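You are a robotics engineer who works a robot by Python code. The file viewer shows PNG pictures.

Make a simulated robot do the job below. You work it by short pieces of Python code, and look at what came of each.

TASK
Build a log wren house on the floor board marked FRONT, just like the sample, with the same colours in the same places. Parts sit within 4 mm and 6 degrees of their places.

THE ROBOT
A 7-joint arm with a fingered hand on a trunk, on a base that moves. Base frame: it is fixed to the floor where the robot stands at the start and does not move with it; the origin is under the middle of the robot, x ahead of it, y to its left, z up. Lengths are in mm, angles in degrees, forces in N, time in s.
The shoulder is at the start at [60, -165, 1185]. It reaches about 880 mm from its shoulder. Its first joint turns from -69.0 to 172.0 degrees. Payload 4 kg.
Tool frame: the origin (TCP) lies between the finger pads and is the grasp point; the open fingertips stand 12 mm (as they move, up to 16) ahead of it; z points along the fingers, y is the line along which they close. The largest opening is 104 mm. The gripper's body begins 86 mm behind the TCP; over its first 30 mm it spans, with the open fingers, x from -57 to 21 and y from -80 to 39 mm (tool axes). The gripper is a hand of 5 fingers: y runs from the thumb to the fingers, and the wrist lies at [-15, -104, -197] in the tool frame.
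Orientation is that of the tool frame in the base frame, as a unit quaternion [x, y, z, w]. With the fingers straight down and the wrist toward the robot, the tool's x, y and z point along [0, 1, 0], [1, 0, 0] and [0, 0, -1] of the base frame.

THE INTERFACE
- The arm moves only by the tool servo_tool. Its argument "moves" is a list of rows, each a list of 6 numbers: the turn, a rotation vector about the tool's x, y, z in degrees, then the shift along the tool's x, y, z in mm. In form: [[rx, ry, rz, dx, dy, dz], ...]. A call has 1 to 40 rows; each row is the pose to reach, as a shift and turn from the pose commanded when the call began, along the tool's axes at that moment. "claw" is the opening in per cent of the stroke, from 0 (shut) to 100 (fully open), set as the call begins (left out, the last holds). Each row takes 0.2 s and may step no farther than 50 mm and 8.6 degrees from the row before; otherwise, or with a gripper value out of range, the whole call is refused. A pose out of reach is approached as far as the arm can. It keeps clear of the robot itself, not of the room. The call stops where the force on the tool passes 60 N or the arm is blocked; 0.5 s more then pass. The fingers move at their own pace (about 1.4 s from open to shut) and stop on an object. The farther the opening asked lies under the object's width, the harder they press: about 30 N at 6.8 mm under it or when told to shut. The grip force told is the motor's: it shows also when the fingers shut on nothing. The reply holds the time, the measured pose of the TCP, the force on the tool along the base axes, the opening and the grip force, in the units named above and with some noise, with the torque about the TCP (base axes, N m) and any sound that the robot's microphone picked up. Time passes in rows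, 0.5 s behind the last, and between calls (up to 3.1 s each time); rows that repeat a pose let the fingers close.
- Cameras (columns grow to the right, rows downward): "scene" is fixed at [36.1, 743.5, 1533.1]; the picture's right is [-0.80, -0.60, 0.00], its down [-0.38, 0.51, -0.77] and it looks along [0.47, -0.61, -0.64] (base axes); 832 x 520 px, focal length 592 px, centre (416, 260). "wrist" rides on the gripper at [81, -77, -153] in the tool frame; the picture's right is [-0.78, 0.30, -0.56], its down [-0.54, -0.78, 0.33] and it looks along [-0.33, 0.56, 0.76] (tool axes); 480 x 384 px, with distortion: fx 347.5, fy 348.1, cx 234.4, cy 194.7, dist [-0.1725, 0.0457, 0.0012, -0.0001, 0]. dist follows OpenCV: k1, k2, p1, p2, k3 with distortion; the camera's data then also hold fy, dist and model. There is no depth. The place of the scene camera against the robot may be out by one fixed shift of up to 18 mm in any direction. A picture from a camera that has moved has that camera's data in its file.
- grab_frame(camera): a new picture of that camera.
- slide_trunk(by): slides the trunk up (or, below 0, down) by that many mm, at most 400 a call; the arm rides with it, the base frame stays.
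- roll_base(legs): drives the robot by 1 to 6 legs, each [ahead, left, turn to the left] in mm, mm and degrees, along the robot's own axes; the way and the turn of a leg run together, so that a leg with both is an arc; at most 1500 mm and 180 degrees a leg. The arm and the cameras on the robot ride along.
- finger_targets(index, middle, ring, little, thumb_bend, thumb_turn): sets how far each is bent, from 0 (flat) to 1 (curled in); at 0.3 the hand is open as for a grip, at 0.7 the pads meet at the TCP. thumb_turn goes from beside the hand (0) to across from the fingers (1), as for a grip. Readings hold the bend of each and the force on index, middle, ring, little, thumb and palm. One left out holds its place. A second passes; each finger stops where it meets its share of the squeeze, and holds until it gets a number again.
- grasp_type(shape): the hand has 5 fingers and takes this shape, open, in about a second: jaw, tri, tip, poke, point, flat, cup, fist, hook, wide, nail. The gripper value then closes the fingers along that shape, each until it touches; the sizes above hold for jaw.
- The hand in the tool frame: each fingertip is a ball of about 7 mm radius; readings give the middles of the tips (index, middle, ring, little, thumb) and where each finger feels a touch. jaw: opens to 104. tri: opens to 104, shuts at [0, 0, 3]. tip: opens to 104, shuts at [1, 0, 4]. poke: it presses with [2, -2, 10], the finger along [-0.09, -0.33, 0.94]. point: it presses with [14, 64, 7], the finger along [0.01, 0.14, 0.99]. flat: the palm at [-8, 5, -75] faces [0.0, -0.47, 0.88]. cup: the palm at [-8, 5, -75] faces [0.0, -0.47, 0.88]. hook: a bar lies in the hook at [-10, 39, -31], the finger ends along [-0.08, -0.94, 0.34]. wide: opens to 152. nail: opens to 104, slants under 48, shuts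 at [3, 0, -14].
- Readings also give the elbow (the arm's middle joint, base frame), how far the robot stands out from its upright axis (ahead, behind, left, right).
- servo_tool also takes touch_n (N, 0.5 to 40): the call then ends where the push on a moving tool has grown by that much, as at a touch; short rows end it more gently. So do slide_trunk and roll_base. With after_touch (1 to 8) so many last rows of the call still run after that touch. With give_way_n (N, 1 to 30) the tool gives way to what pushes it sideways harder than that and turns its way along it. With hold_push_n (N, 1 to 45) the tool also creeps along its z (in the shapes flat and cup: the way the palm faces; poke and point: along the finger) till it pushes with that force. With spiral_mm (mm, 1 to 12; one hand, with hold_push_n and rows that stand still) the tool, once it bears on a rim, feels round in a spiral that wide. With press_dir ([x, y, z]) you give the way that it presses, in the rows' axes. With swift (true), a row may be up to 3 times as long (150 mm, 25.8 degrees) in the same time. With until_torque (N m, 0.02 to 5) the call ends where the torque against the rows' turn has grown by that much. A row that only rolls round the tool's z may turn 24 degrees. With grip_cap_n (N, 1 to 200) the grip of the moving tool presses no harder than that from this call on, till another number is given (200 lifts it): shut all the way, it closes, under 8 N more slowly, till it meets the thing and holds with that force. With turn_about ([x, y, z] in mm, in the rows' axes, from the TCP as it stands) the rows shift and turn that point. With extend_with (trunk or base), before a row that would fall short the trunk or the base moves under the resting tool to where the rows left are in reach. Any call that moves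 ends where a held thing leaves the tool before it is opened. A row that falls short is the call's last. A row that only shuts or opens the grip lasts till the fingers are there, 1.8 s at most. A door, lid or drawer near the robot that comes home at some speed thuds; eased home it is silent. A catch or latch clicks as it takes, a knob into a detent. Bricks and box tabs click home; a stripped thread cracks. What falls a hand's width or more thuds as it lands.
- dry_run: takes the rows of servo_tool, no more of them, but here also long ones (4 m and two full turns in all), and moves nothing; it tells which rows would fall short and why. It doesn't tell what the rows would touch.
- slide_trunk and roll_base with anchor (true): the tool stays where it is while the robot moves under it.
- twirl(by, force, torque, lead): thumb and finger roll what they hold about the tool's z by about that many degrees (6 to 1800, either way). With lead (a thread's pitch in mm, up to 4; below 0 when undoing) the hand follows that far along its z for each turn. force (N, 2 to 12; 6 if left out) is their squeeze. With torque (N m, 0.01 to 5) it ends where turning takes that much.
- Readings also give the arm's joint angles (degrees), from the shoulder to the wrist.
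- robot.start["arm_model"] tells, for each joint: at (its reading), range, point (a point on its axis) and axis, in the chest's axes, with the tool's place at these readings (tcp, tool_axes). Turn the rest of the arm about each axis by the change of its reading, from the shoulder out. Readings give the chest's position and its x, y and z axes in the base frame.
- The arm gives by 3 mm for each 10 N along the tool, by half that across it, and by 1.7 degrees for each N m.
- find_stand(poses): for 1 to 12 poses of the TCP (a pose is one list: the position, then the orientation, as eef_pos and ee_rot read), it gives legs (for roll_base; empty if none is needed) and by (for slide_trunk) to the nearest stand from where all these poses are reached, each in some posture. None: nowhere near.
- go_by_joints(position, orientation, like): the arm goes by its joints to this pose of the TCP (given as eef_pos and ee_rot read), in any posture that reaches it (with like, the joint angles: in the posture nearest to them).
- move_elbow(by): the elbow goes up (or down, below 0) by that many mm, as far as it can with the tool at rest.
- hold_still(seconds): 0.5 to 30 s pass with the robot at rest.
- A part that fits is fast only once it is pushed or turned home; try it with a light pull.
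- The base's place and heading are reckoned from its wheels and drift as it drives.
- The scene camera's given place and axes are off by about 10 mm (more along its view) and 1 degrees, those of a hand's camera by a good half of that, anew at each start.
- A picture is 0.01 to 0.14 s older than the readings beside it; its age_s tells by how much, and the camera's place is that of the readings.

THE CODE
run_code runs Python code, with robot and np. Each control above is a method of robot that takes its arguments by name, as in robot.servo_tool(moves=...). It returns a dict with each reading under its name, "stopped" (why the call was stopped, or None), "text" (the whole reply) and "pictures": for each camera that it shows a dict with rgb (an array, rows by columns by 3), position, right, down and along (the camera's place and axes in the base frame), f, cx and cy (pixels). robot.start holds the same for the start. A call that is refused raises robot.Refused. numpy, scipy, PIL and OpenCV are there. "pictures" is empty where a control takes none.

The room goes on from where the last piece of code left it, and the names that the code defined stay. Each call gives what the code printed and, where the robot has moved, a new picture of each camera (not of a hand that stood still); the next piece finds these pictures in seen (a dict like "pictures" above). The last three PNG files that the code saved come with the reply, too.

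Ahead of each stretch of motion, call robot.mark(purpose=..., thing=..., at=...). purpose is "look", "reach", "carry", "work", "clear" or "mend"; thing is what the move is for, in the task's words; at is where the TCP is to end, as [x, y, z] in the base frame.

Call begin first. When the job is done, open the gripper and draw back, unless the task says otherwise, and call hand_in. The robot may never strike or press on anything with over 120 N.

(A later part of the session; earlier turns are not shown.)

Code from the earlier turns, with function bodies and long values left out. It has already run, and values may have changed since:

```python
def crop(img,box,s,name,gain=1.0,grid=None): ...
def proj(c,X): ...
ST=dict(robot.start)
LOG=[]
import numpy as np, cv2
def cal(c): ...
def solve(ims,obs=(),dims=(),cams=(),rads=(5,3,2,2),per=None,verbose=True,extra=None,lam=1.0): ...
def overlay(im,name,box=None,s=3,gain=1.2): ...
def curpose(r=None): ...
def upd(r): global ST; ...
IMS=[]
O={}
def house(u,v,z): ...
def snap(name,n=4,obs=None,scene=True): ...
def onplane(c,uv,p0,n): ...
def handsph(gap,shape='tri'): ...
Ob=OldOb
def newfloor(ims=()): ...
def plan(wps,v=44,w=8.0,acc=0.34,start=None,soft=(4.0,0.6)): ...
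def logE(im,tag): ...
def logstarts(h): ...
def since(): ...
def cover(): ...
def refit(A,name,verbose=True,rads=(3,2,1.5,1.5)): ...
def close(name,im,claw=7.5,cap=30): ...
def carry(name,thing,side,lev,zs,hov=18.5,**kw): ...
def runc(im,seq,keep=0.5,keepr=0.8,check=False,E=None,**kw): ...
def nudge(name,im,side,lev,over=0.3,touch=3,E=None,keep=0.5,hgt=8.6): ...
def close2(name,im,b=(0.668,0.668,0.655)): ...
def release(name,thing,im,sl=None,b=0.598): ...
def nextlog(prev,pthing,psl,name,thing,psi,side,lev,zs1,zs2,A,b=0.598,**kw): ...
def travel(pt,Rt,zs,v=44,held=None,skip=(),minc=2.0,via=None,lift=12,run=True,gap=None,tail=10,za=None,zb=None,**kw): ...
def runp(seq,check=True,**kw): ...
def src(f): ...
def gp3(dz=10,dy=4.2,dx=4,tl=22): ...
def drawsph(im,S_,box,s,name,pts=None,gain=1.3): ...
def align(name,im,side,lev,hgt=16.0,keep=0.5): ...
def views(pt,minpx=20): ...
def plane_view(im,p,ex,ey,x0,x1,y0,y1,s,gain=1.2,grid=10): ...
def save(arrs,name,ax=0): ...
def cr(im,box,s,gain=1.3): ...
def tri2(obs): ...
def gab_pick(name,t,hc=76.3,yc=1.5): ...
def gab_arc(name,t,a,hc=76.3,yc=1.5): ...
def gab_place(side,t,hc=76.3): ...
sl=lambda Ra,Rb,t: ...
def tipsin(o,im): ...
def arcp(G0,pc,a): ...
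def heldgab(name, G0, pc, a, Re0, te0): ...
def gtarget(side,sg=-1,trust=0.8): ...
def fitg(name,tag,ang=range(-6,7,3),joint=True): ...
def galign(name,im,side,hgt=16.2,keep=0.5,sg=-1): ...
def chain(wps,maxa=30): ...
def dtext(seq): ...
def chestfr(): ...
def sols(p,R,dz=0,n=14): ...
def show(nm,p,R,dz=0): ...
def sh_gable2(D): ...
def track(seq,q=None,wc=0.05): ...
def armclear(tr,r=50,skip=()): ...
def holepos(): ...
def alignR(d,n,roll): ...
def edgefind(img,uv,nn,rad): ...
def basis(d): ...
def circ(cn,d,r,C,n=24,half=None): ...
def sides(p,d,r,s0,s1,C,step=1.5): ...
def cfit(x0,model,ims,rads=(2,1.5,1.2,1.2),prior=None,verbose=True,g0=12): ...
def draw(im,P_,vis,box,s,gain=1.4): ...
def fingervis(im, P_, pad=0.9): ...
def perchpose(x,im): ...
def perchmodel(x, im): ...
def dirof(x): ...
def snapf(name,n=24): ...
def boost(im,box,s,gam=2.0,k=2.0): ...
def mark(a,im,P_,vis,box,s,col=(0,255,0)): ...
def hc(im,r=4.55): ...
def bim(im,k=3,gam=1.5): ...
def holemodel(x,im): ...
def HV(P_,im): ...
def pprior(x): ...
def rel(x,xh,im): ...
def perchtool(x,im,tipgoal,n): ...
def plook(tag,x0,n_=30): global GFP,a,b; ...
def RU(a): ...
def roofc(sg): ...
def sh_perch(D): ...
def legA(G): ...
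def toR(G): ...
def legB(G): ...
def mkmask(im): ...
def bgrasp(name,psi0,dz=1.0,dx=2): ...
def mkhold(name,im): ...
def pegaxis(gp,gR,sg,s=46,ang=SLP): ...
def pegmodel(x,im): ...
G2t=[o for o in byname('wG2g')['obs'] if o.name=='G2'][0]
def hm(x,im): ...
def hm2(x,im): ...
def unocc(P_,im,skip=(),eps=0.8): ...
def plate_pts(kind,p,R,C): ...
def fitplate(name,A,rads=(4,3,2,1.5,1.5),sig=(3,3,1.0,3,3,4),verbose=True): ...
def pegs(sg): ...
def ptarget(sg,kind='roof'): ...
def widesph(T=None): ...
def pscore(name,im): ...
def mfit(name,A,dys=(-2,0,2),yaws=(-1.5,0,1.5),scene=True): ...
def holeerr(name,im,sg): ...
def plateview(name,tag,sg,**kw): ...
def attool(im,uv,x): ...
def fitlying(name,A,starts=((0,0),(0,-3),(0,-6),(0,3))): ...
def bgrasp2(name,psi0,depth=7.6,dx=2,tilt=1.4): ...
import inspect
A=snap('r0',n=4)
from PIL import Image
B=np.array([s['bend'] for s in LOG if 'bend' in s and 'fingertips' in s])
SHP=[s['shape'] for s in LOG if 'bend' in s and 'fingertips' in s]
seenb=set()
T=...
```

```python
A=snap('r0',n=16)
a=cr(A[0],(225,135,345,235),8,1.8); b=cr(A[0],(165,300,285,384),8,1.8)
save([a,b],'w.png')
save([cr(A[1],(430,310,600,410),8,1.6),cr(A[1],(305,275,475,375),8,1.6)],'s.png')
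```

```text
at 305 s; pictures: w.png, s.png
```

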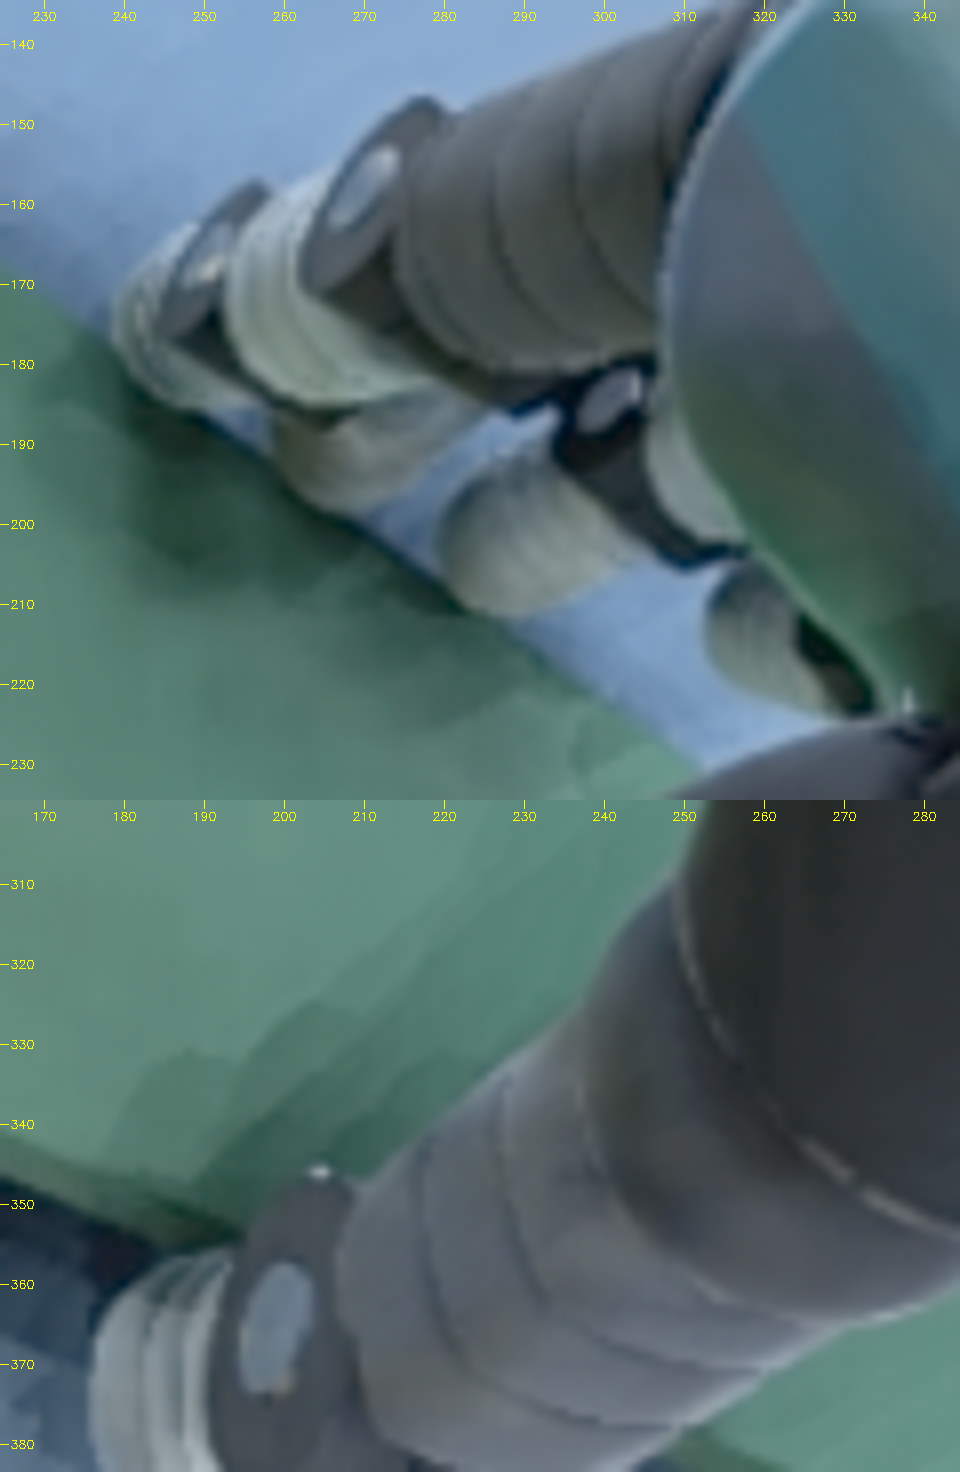

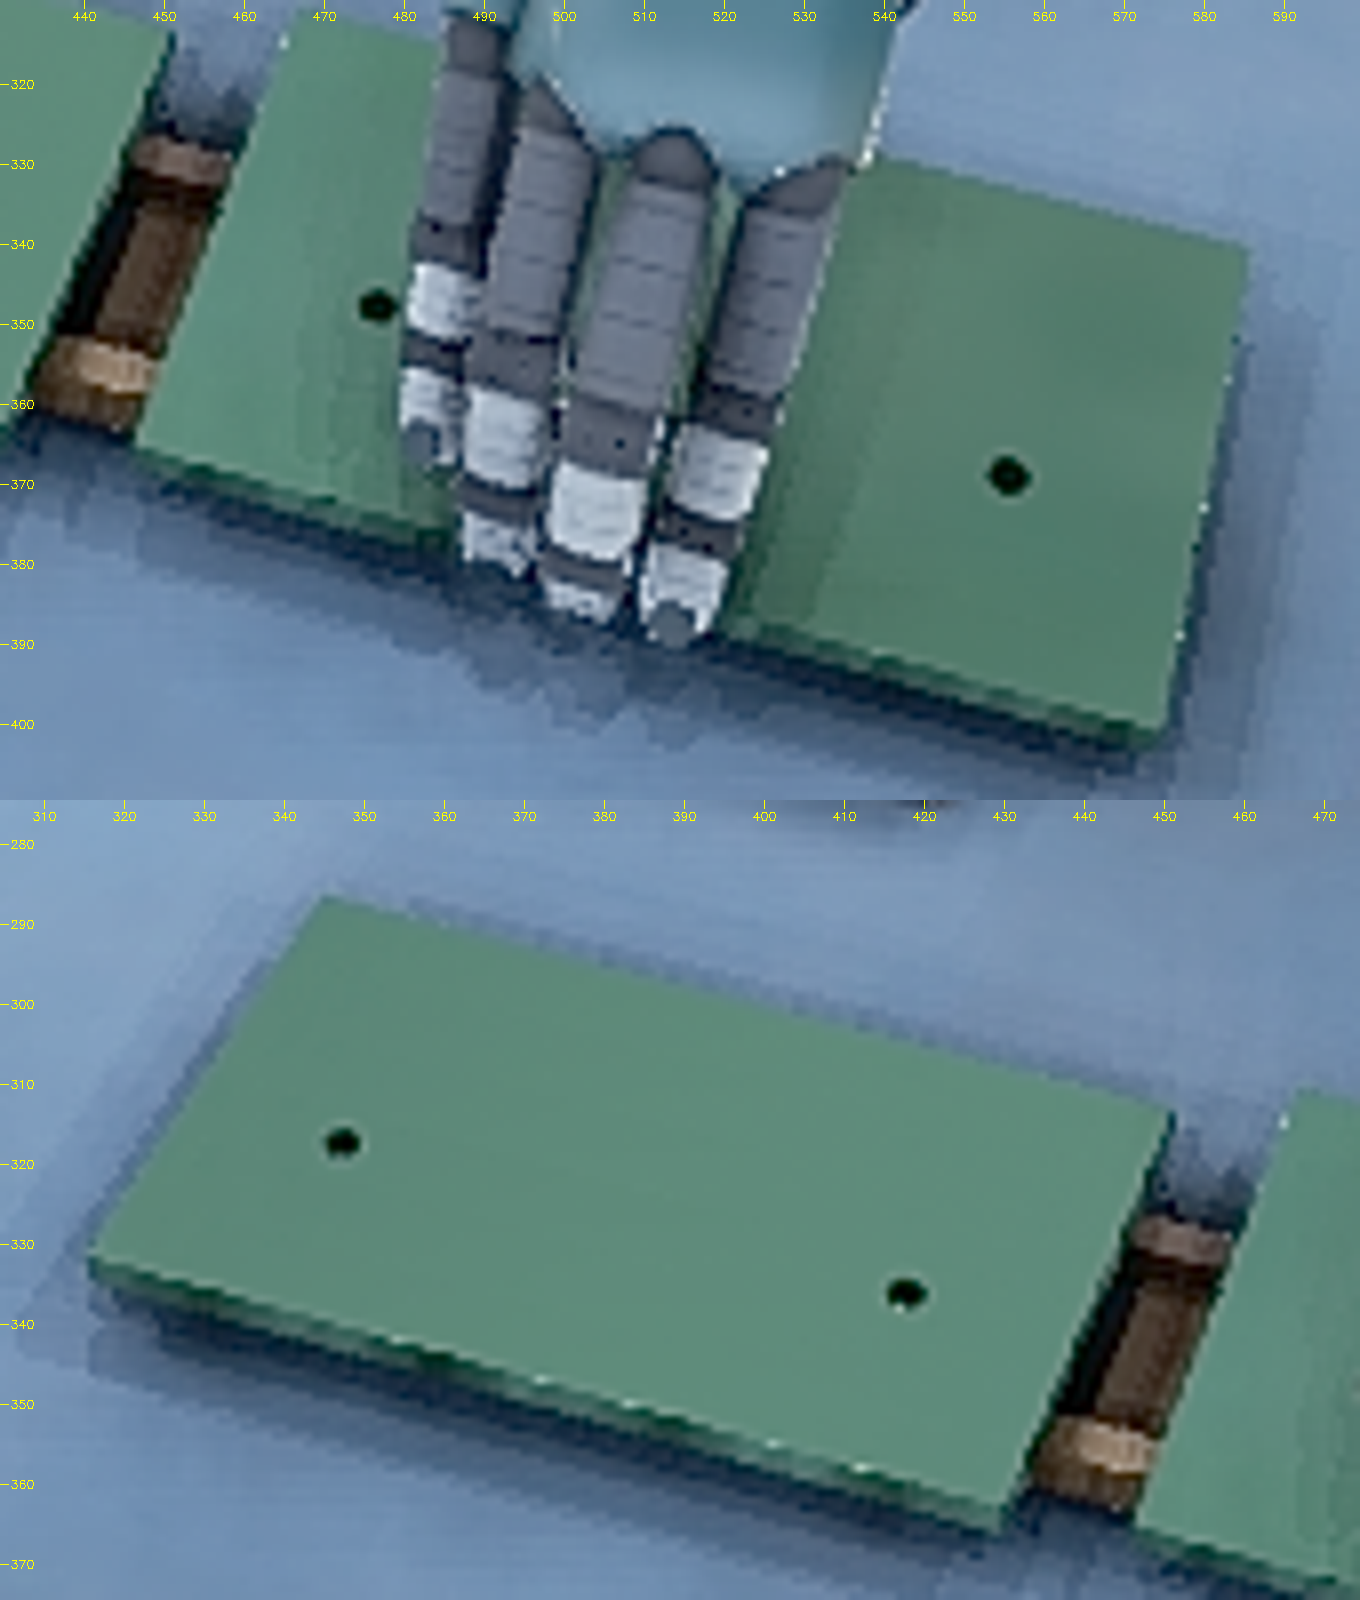

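```python
im=A[0]; c=cal(im); te,Re=tooleff(im)
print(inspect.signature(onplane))
def ontool(uv,x):
    P=onplane(c,uv,te+Re[:,0]*x,Re[:,0]); return (Re.T@(np.ravel(P)-te)).round(1)
for nm,uv,xs in [('idx PIP',(269.7,157.3),(13,14,15)),('idx DIP',(250.7,166.3),(12,13,14)),('ring DIP',(300.5,184.3),(-21,-20,-19)),('thumb IP',(198.7,365.5),(8,9,10))]:
    print(nm,[ontool(uv,x).tolist() for x in xs])
print(ST['fingertips'])
print(np.round(proj(c,np.array(ST['fingertips'])@Re.T+te),1))
print(te, Re.round(3))
```

```text
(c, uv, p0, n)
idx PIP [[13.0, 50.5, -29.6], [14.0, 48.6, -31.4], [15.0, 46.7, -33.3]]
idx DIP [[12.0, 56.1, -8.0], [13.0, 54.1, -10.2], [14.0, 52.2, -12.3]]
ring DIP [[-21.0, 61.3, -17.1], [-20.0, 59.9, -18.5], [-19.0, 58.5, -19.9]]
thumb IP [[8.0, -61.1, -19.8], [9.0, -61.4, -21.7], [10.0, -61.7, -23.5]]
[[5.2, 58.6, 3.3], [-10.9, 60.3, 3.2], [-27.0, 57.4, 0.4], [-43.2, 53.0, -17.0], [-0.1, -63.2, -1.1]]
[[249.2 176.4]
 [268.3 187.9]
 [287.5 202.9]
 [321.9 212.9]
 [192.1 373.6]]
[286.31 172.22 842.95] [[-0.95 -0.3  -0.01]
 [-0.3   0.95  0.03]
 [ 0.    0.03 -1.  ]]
at 305 s; pictures: none, as the robot has not moved
```

```python
print(type(IMS))
L_=list(IMS.items()) if isinstance(IMS,dict) else [(i['name'],i) for i in IMS]
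for k,i in L_:
    if k.startswith('w'):
        hs=[(o.name,o.p.round(1).tolist()) for o in i['obs'] if o.held]
        print(k,i.get('clock'),hs)
print(L_[-1][1].keys())
for s in LOG:
    if abs(np.array(s['ft_force'])).max()>2.5: print(s['clock'],s['shape'],s['ft_force'],s['finger forces'],s['stopped'],s.get('touch'))
```

```text
<class 'list'>
wB3g None []
wB3g2 None []
wB3c None [('B3h1', [-1.0, -2.7, 5.9])]
wB3p None [('B3h2', [-1.5, -2.9, 5.7])]
wB3d None [('B3h3', [-1.1, -3.1, 5.6])]
wB3r None []
wB6a None []
wB6g None []
wB6c None [('B6h', [-0.3, -0.2, 10.0])]
wB6p None [('B6p', [-0.6, -0.2, 10.6])]
wB6d None [('B6d', [-0.6, -0.3, 10.2])]
wB6r None []
wR1a None []
wR1g None []
wR1c None [('R1h', [-0.8, -1.4, 8.4])]
wR1p None [('R1p', [-0.9, -1.4, 9.1])]
wR1d None [('R1d', [-0.4, -1.5, 8.7])]
wR1e None [('R1e', [0.3, -1.3, 8.4])]
wR1r None []
wup1 None []
wR2a None []
wR2g None []
wR2c None [('R2h', [0.4, -0.2, 7.3])]
wR2p None [('R2p', [0.2, -0.4, 7.3])]
wR2d None [('R2d', [0.1, -0.6, 6.6])]
wR2e None [('R2e', [0.0, -0.4, 6.4])]
wR2r None []
wW3a None []
wW3g None []
wW3c None [('W3h', [0.4, -0.9, 7.7])]
wW3p None [('W3p', [0.0, -0.9, 7.6])]
wW3p None [('W3p', [-0.3, -1.5, 8.0])]
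wW3p None [('W3p', [-0.1, -1.5, 8.0])]
wW3d None [('W3d', [0.4, -1.4, 7.6])]
wW3e None [('W3e', [0.5, -1.3, 7.8])]
wW3e None [('W3e', [0.7, -1.3, 7.4])]
wW3e None [('W3e', [0.7, -1.4, 6.1])]
wW3e None [('W3e', [0.7, -1.2, 6.8])]
wW3r None []
wW4a None []
wW4g None []
wW4c None [('W4h', [0.4, -1.0, 11.5])]
wW4p None [('W4p', [0.1, -1.4, 11.3])]
wW4d None [('W4d', [0.4, -1.6, 10.5])]
wW4e None [('W4e', [0.6, -1.3, 10.5])]
wW4d None [('W4d', [0.7, -1.7, 10.7])]
wW4r None []
wW2hi None []
wW2a None []
wW2g None []
wW2c None [('W2h', [-1.0, 0.7, 7.4])]
wW2p None [('W2p', [-0.6, 0.1, 7.7])]
wW2d None [('W2d', [-0.4, -0.1, 7.3])]
wW2r None []
wW1a None []
wW1g None []
wW1c None [('W1h', [1.4, 0.2, 8.7])]
wW1p None [('W1p', [1.3, -0.6, 8.8])]
wW1d None [('W1d', [1.2, -0.7, 8.5])]
wW1e None [('W1e', [1.0, -0.7, 8.2])]
wW1r None []
wB2a None []
wB2g None []
wB2c None [('B2h', [-1.1, -0.8, 8.6])]
wB2p None [('B2p', [-1.0, -0.4, 8.7])]
wB2d None [('B2d', [-1.0, -0.5, 8.5])]
wB2r None []
wB1a None []
wB1g None []
wB1c None [('B1h', [-1.8, -1.2, 7.6])]
wB1p None [('B1p', [-1.6, -0.9, 7.7])]
wB1d None [('B1d', [-1.7, -0.5, 7.4])]
wB1r None []
wR4a None []
wR4g None []
wR4c None [('R4h', [-1.2, -0.9, 9.2])]
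wR4p None [('R4p', [-1.4, -0.8, 9.6])]
wR4d None [('R4d', [-1.5, -0.6, 9.6])]
wR4r None []
wR3a None []
wR3g None []
wR3c None [('R3h', [2.6, -6.5, 10.6])]
wR3p None [('R3p', [3.3, -5.1, 10.5])]
wR3p None [('R3p', [3.3, -5.0, 10.5])]
wR3d None [('R3d', [3.1, -5.2, 10.9])]
wR3r None []
wB5a None []
wB5g None []
wB5c None [('B5h', [-2.0, -1.2, 8.5])]
wB5p None [('B5p', [-2.1, 0.5, 8.8])]
wB5p None [('B5p', [-2.2, 0.6, 9.1])]
wB5d None [('B5d', [-2.2, 0.7, 8.7])]
wB5r None []
wB4a None []
wB4g None []
wB4c None [('B4h', [-1.8, -1.4, 8.2])]
wB4p None [('B4p', [-1.9, -1.3, 8.7])]
wB4p None [('B4p', [-1.8, -1.4, 8.6])]
wB4d None [('B4d', [-1.8, -1.2, 8.8])]
wB4r None []
wGBa None []
wGBg None []
wGBc None []
wGBl None [('GBh', [-37.7, -0.7, 72.5])]
wGBs None [('GBh2', [28.4, 1.0, 76.0])]
wGBp None [('GBp', [22.4, -0.7, 78.7])]
wGBq None [('GBq', [20.9, -1.6, 78.6])]
wGBq None [('GBq', [20.7, -1.5, 78.8])]
wGBd None [('GBd', [19.6, -2.0, 78.8])]
wGBr None []
wGFa None []
wGFg None []
wGFc None []
wGFc2 None []
wGFc3 None []
wGFc4 None []
wGFs None [('GFh', [31.7, -0.3, 73.1])]
wGFp None [('GFp', [31.0, -1.9, 73.4])]
wGFq None [('GFq', [30.2, -2.0, 73.7])]
wGFd None [('GFd', [29.6, -1.7, 74.3])]
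wGFr None []
wPa None []
wPa2 None []
wPg None []
wPc None []
wPc2 None []
wPl None []
wPm None []
wPp None []
wPp2 None []
wPq None []
wPi None []
wPh None []
wPh2 None []
wPr None []
wG2a None []
wG2a None []
wG2g None []
wG2c None [('G2h', [-1.8, -2.0, -2.7])]
wG2p None [('G2p', [1.2, -7.3, -2.6])]
wG2b None []
wG2g2 None []
wG2c2 None [('G2h', [-2.7, -1.6, -7.6])]
wG2l None [('G2l', [-2.8, -1.4, -1.5])]
wr0 None [('G2l', [-2.8, -1.4, -1.5])]
wr0 None [('G2l', [-2.8, -1.4, -1.5])]
dict_keys(['position', 'right', 'down', 'along', 'f', 'cx', 'cy', 'age_s', 'rgb', 'sd', 'st', 'cam', 'name', 'tool', 'obs', 'mask', 'pair', 'wt'])
85.6 tri [-0.5, -1.4, 7.3] [8.0, 6.7, 0.0, 0.0, 15.8, 0.0] None [[9.5, 5.7, 3.4], [-9.0, 7.4, 2.7], None, None, [-1.0, -8.6, 2.7]]
at 305 s; pictures: none, as the robot has not moved
```

```python
G={k:i for k,i in L_}
ims=[robot.start['pictures']['wrist'],G['wG2b'],G['wG2c2'],G['wG2p'],G['wGBa'],G['wB4a']]
def c2(im,box,s): return cr({'rgb':im['rgb']},box,s,1.8)
rows=[]
for j in (0,3):
    rows.append(np.concatenate([c2(i,(165,264,285,384),5) for i in ims[j:j+3]],1))
save(rows,'w.png')
rows=[]
for j in (0,3):
    rows.append(np.concatenate([c2(i,(220,135,340,255),5) for i in ims[j:j+3]],1))
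save(rows,'s.png')
```

```text
at 305 s; pictures: w.png, s.png
```

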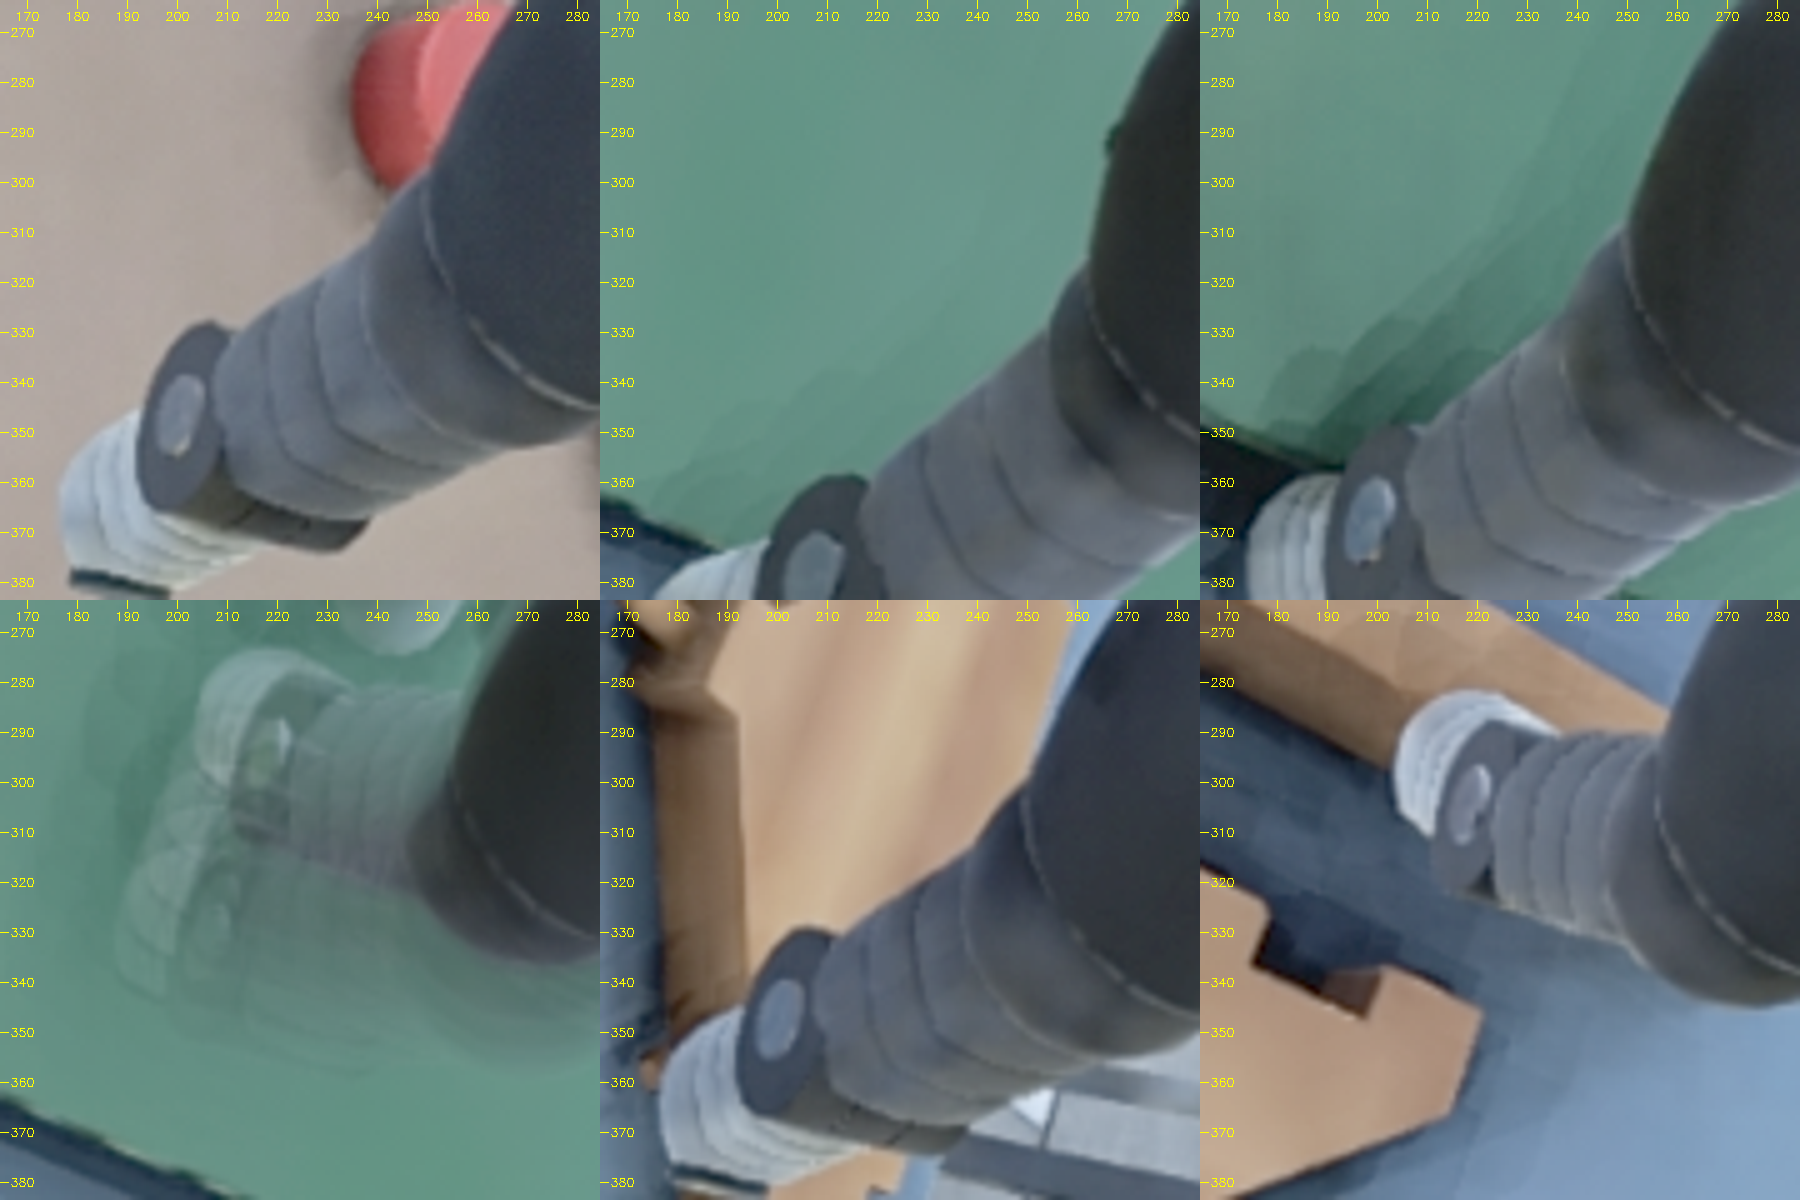

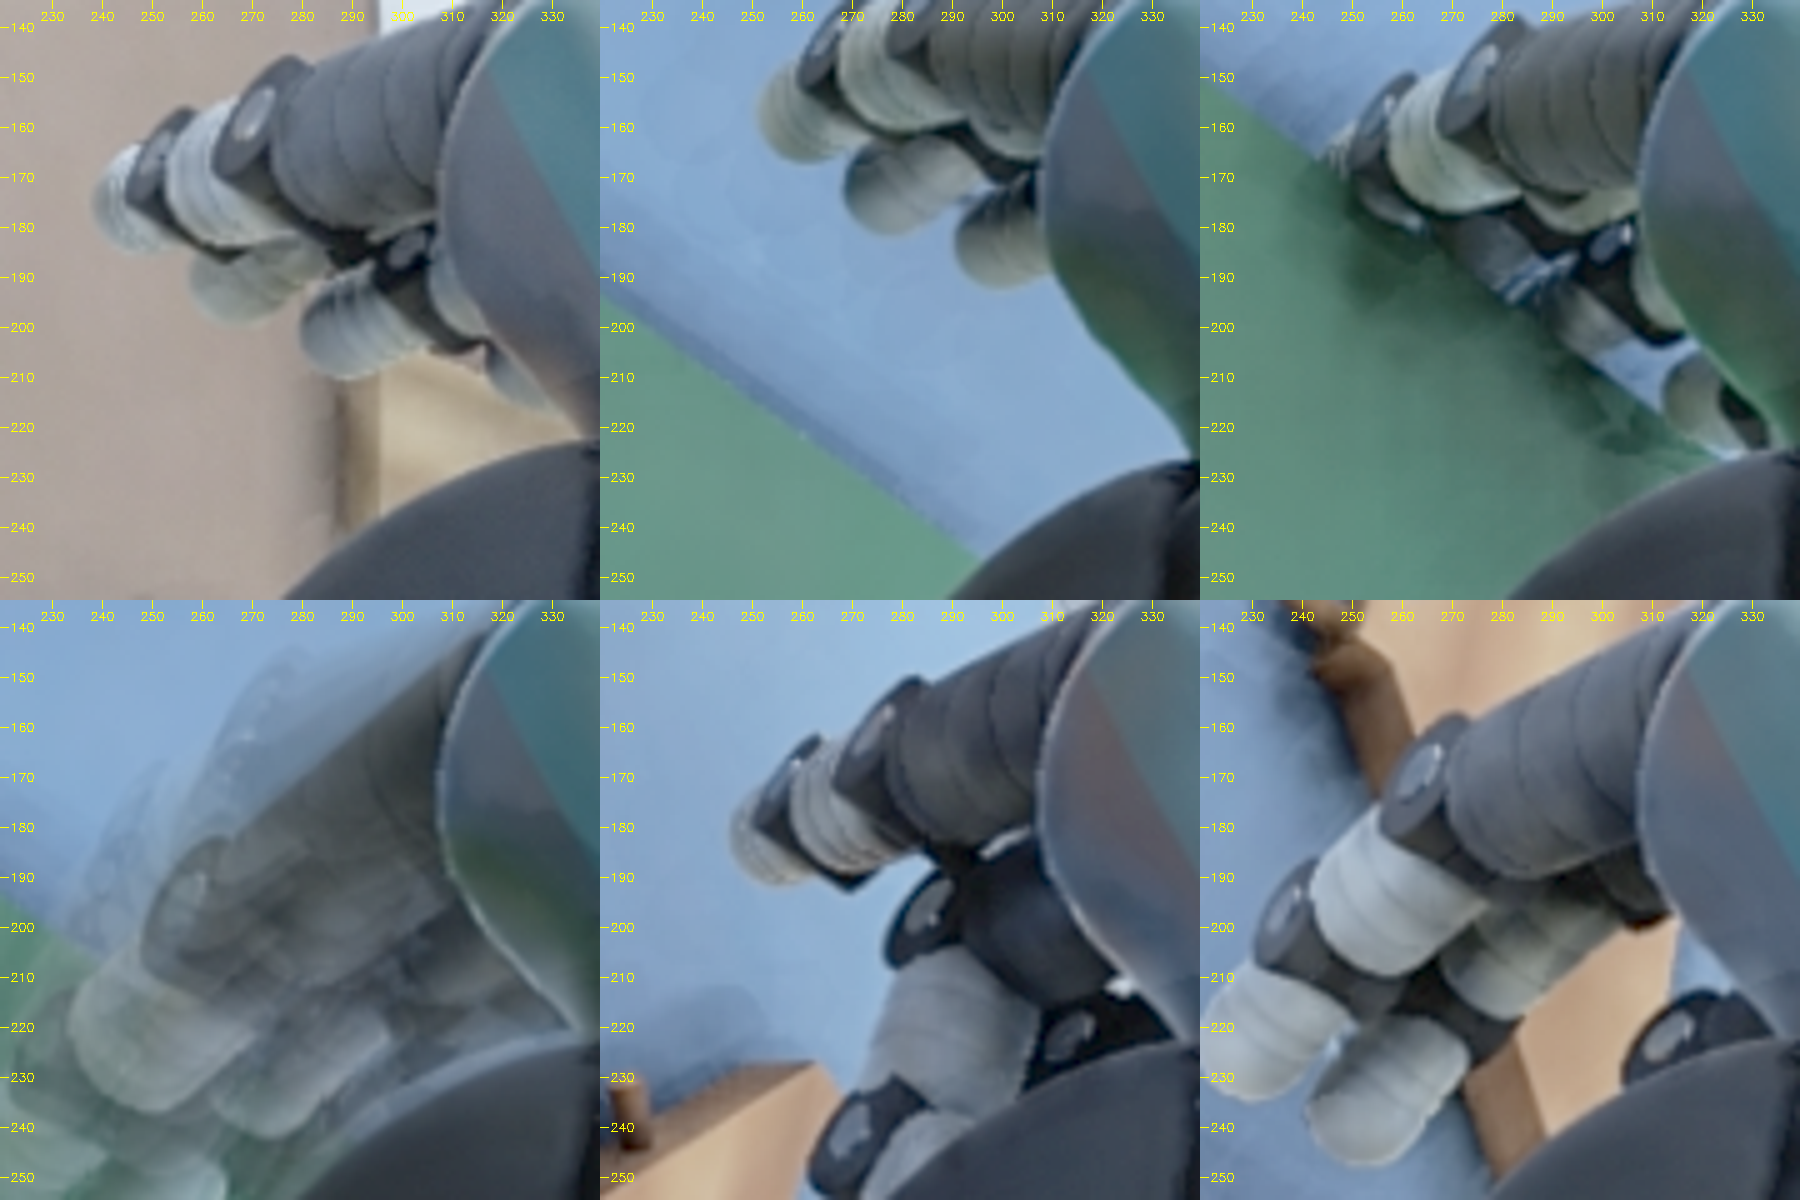

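```python
for nm,uv,x in [('th jaw.3',(200.5,346.5),9),('th tip.3',(201,347),9),('th wide128',(207,376),9),('th st2',(198.5,367),9),('th tri',(218.5,304),9),('th .38?',(207,326),9),('th closing',(218,294),9),
  ('idx DIP jaw',(250.5,166),12),('idx PIP jaw',(270.5,157.5),12.5),('idx DIP w128',(264.5,144),12),('idx DIP st2',(256.5,160),12),('idx PIP st2',(274,151),12.5),('ring DIP jaw',(301,184),-21),('ring DIP st2',(302,182),-21),('idx DIP tri',(237,196),15),('idx PIP tri',(264,169),15)]:
    print(nm,ontool(uv,x))
def totool(uv,x): return ontool(uv,x)
for nm,uv,x in [('idx tip jaw',(249,175),6),('mid tip jaw',(268,189),-11),('ring tip jaw',(289.5,200.5),-28),('idx tip w128',(261,156),6),('mid w128',(278,171.5),-11),('ring w128',(300,182.5),-28),('th tip jaw',(193,364),0),('th tip tri',(218.5,297),0)]:
    print(nm,ontool(uv,x))
print([ (s['clock'],s['shape'],s['bend'],s['fingertips'][4]) for s in LOG if 205<s['clock']<212])
```

```text
th jaw.3 [  9.  -53.2 -17.5]
th tip.3 [  9.  -53.4 -18.1]
th wide128 [  9.  -65.1 -30.9]
th st2 [  9.  -62.  -21.9]
th tri [  9.  -33.4 -20.4]
th .38? [  9.  -43.8 -16.9]
th closing [  9.  -28.  -16.7]
idx DIP jaw [12.  56.6 -7.6]
idx PIP jaw [ 12.5  50.7 -29.6]
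idx DIP w128 [ 12.   71.1 -15.7]
idx DIP st2 [ 12.   58.8 -12.7]
idx PIP st2 [ 12.5  55.  -31.2]
ring DIP jaw [-21.   61.3 -17.6]
ring DIP st2 [-21.   62.7 -18.1]
idx DIP tri [ 15.   29.2 -11.1]
idx PIP tri [ 15.   39.1 -31.4]
idx tip jaw [ 6.  58.9  2.6]
mid tip jaw [-11.   59.5   3.3]
ring tip jaw [-28.   60.    0.2]
idx tip w128 [ 6.  72.  -4.6]
mid w128 [-11.   72.3  -2.5]
ring w128 [-28.   73.   -6.5]
th tip jaw [  0.  -58.7   1.1]
th tip tri [  0.  -23.5  -1. ]
[(207.9, 'fingers', [0.59, 0.59, 0.95, 0.96, 0.59, 1.0], [-2.0, -22.0, 2.6]), (209.1, 'fingers', [0.59, 0.59, 0.95, 0.96, 0.59, 1.0], [-2.0, -22.0, 2.6]), (210.3, 'fingers', [0.66, 0.67, 0.95, 0.96, 0.64, 1.0], [0.1, -14.0, 2.6])]
at 305 s; pictures: none, as the robot has not moved
```

```python
import linecache
for k in ['wG2a','wG2g','wG2c','wG2b','wG2c2']: print(k,G[k]['st']['finger_gap'],G[k]['st']['fingertips'])
a=[i for k,i in L_ if k=='wG2a'][-1]
ims=[a,G['wG2b'],G['wG2g'],G['wG2c']]
def mk(im,box,s):
    x=c2(im,box,s).copy(); T=np.array(im['st']['fingertips']); uv=proj(c,T@Re.T+te)
    for u_,v_ in uv: cv2.circle(x,(int((u_-box[0]+.5)*s),int((v_-box[1]+.5)*s)),4,(255,0,0),-1)
    return x
save([np.concatenate([mk(i,(235,100,345,210),7) for i in ims[j:j+2]],1) for j in (0,2)],'w.png')
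save([np.concatenate([mk(i,(165,314,285,384),6) for i in ims[j:j+2]],1) for j in (0,2)],'s.png')
```

```text
wG2a 148.8 [[5.7, 81.9, -13.5], [-11.2, 81.3, -12.9], [-28.3, 78.8, -13.9], [-46.3, 70.9, -29.5], [-0.8, -81.6, -13.1]]
wG2g 123.6 [[5.7, 68.0, -2.4], [-10.7, 68.3, -1.5], [-27.1, 70.6, -5.0], [-43.3, 66.1, -26.1], [1.3, -68.9, -3.8]]
wG2c 106.3 [[6.7, 60.8, 1.8], [-11.5, 59.5, 2.8], [-27.9, 60.0, -0.6], [-43.8, 54.0, -17.4], [0.0, -63.7, 0.1]]
wG2b 128.1 [[5.7, 70.9, -4.2], [-10.9, 70.5, -3.0], [-27.6, 72.0, -6.7], [-41.6, 64.8, -25.1], [-0.3, -72.5, -5.0]]
wG2c2 110.7 [[6.1, 62.4, 0.4], [-10.9, 60.3, 3.2], [-26.8, 60.5, 0.4], [-42.8, 52.6, -16.2], [0.9, -64.1, -1.5]]
at 305 s; pictures: w.png, s.png
```

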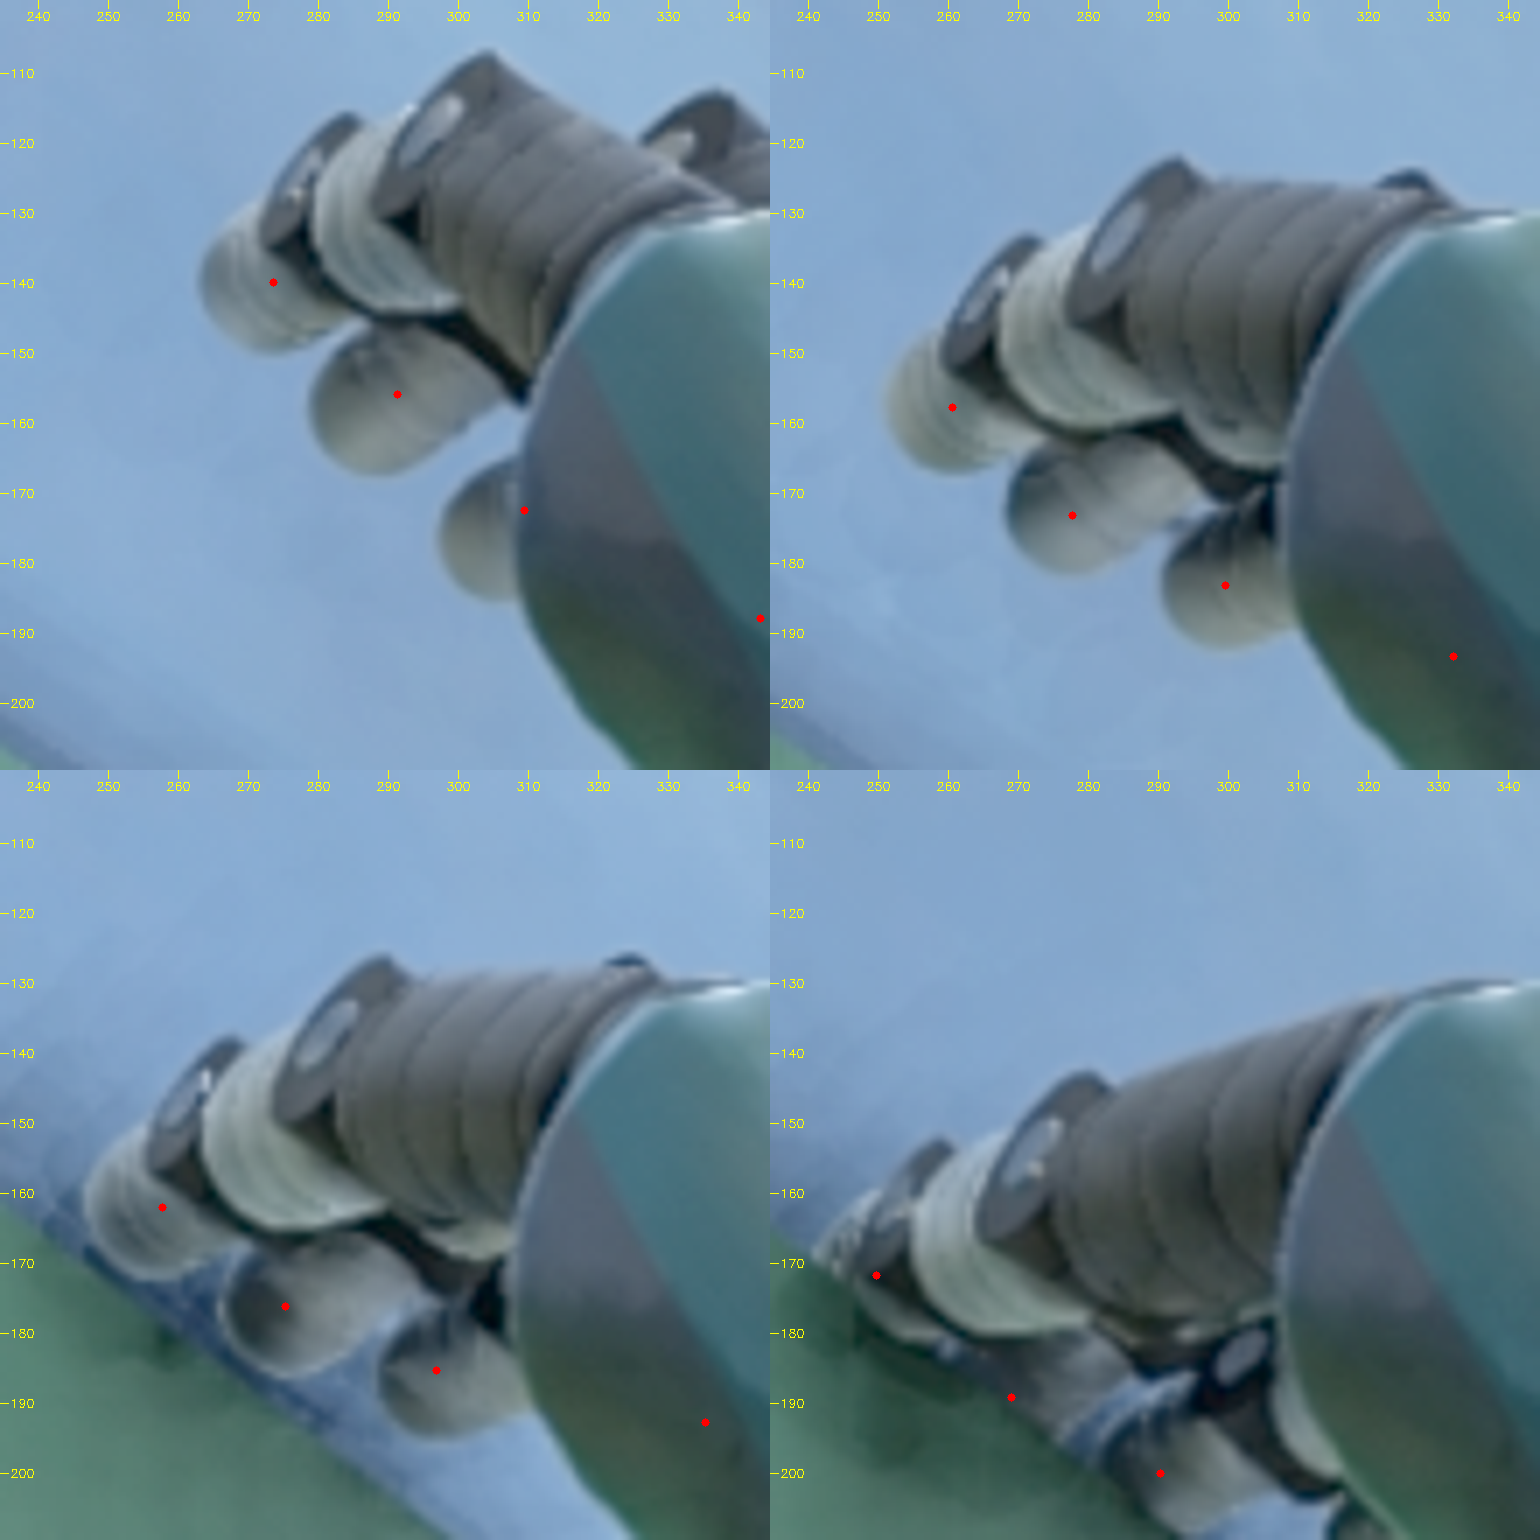

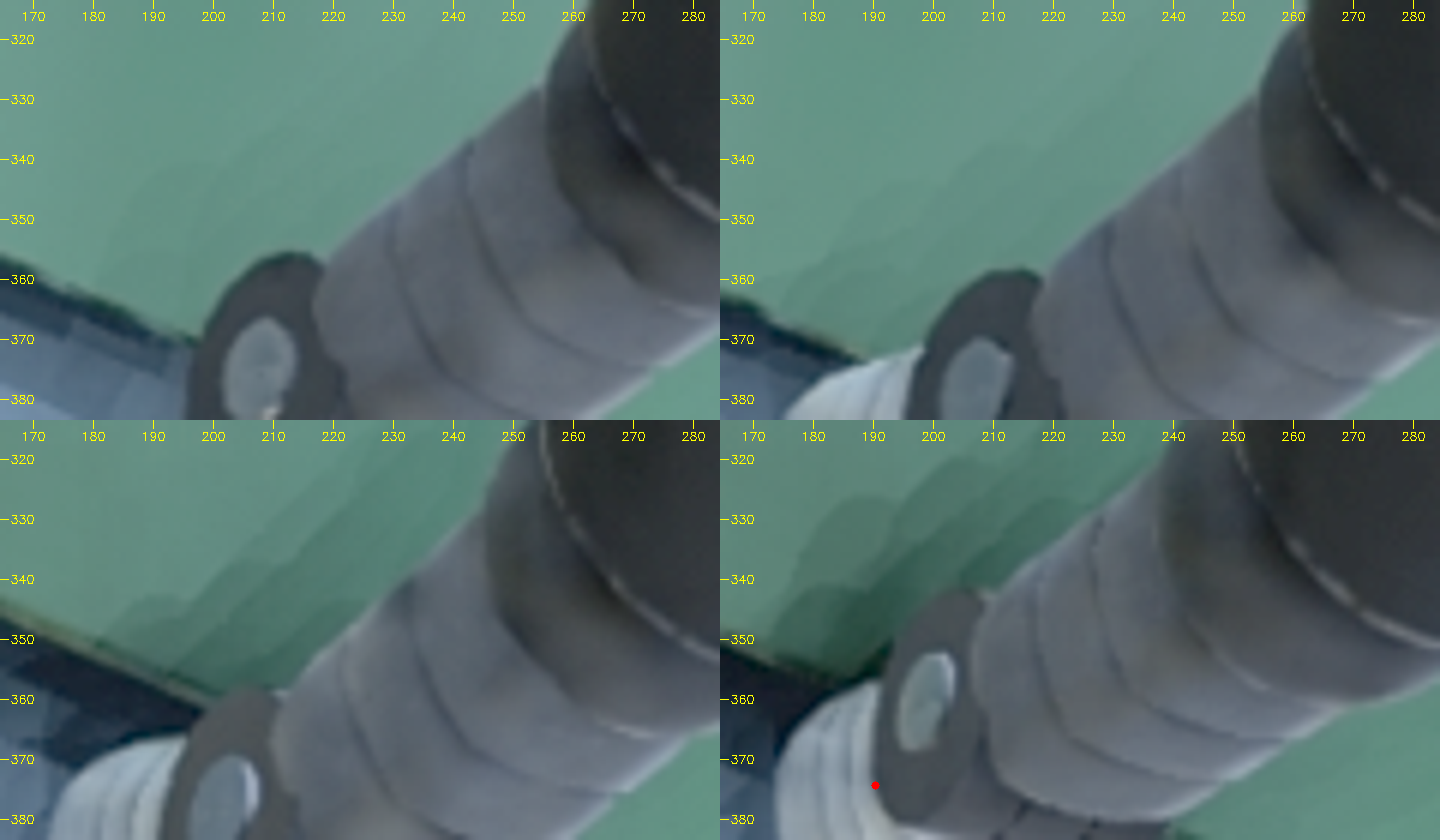

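```python
def ont(uv,x):
    P=onplane(c,uv,te+Re[:,0]*x,Re[:,0]); return (Re.T@(np.ravel(P)-te))
D={'w149':((295,119),(277.5,125.5),(273,139.5)),'w128':((284.5,133.5),(266,143),(260.5,157)),'w124':((281,137.5),(263,146.5),(257,162)),'jaw':((270.5,157.5),(250.5,166),(249,175))}
for xd in (12,13,13.5,14):
    print('xd',xd)
    for k,(a,b,t) in D.items():
        P1,P2,P3=ont(a,xd+.7),ont(b,xd),ont(t,6)
        d=P3-P2; e=P2-P1
        print('  ',k,P1[1:].round(1),P2[1:].round(1),P3[1:].round(1),'len',round(np.hypot(*d[1:]),1),round(np.hypot(*e[1:]),1),'slant',round(np.degrees(np.arctan2(d[1],d[2]))),round(np.degrees(np.arctan2(e[1],e[2]))))
for xd in (8,9):
  for k,ip,t in [('w149',(207.5,375),(-81.6,-13.1)),('w128',(207,377),(-72,-4.9)),('w124',(201.5,377),(-68.9,-3.8)),('st1',(199,360.5),(-63.7,.1)),('st2',(198.5,367),(-64.1,-1.5)),('st3',(198.7,365.5),(-63.2,-1.1)),('jaw',(200.5,346.5),(-59.7,2.2)),('tri',(218.5,304),(-30,2.7))]:
    P=ont(ip,xd); d=np.array(t)-P[1:]; print(xd,k,P[1:].round(1),round(np.hypot(*d),1),round(np.degrees(np.arctan2(-d[0],d[1]))))
print(G['wB4a']['st']['fingertips'])
```

```text
xd 12
   w149 [ 73.6 -43.5] [ 82.5 -24.4] [ 82.2 -13.2] len 11.2 21.2 slant -2 25
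   w128 [ 65.6 -37. ] [ 71.  -17.3] [71.2 -4.4] len 12.9 20.4 slant 1 15
   w124 [ 63.9 -34.5] [ 69.3 -14.9] [68. -2.] len 13.0 20.3 slant -6 16
   jaw [ 50.4 -30. ] [56.6 -7.6] [58.9  2.6] len 10.5 23.2 slant 13 16
xd 13
   w149 [ 71.4 -45.2] [ 80.2 -26.3] [ 82.2 -13.2] len 13.2 20.9 slant 9 25
   w128 [ 63.5 -38.7] [ 68.9 -19.3] [71.2 -4.4] len 15.0 20.2 slant 9 15
   w124 [ 61.8 -36.3] [ 67.2 -17. ] [68. -2.] len 15.0 20.0 slant 3 16
   jaw [ 48.5 -31.8] [54.6 -9.8] [58.9  2.6] len 13.1 22.9 slant 19 16
xd 13.5
   w149 [ 70.2 -46. ] [ 79.  -27.2] [ 82.2 -13.2] len 14.4 20.8 slant 13 25
   w128 [ 62.5 -39.6] [ 67.8 -20.3] [71.2 -4.4] len 16.2 20.0 slant 12 15
   w124 [ 60.8 -37.2] [ 66.1 -18. ] [68. -2.] len 16.1 19.9 slant 6 16
   jaw [ 47.5 -32.8] [ 53.6 -10.8] [58.9  2.6] len 14.5 22.8 slant 21 16
xd 14
   w149 [ 69.1 -46.8] [ 77.9 -28.2] [ 82.2 -13.2] len 15.6 20.6 slant 16 25
   w128 [ 61.4 -40.5] [ 66.7 -21.3] [71.2 -4.4] len 17.4 19.9 slant 15 15
   w124 [ 59.7 -38. ] [ 65.1 -19. ] [68. -2.] len 17.3 19.8 slant 10 16
   jaw [ 46.6 -33.7] [ 52.7 -11.9] [58.9  2.6] len 15.8 22.6 slant 23 16
8 w149 [-64.5 -29.3] 23.6 47
8 w128 [-65.2 -29.4] 25.4 15
8 w124 [-65.6 -25.2] 21.7 9
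8 st1 [-59.  -18.6] 19.2 14
8 st2 [-61.8 -20.1] 18.7 7
8 st3 [-61.1 -19.8] 18.8 6
8 jaw [-52.9 -15.6] 19.1 21
8 tri [-32.8 -18.5] 21.4 -7
9 w149 [-64.7 -31. ] 24.7 43
9 w128 [-65.4 -31.2] 27.1 14
9 w124 [-65.8 -27. ] 23.4 8
9 st1 [-59.3 -20.5] 21.0 12
9 st2 [-62.  -21.9] 20.5 6
9 st3 [-61.4 -21.7] 20.6 5
9 jaw [-53.2 -17.5] 20.8 18
9 tri [-33.4 -20.4] 23.4 -8
[[6.5, 20.9, 4.9], [-10.9, 21.9, 4.8], [-24.8, -6.4, -54.8], [-36.2, -8.7, -62.1], [-2.0, -22.0, 2.6]]
at 305 s; pictures: none, as the robot has not moved
```

```python
robot.mark(purpose='mend',thing='roof board',at=[284.,172.,833.])
upd(robot.servo_tool(moves=[[0]*6],claw=83)); print(ST['fingertips'],ST['finger_gap'],ST['finger forces'],ST['ft_force'])
O['G2']=Ob('G2','roof',G2t.p.copy(),G2t.R.copy(),zf=G2t.zf); print(O['G2'].pose()[0],O['G2'].yaw())
A=snap('G2r',n=8); solve(A,[],rads=(3,2),per=(0.8,0.002),verbose=False)
dr=fitlying('G2',A,starts=((0,0),(0,-3),(0,-6),(0,-9),(0,3))); print(O['G2'].pose()[0],O['G2'].yaw())
save([dr(A[0],(0,0,480,384),2.5)],'w.png'); save([dr(A[1],(300,260,620,420),4)],'s.png')
```

```text
[[5.7, 70.4, -3.7], [-11.5, 70.6, -2.2], [-27.4, 70.4, -5.8], [-43.2, 63.4, -24.1], [0.3, -71.5, -3.4]] 125.2 [0.0, 0.0, 0.0, 0.1, 0.0, 0.0] [0.6, -0.6, 1.0]
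[285.22 177.91 839.21] 18.05624041554928
G2 shift uv [ 1.6 -6.2] turn 0.01 score 130
[288.47 172.43 839.21] 18.06718205257787
at 306 s; pictures: scene, wrist, w.png, s.png
```

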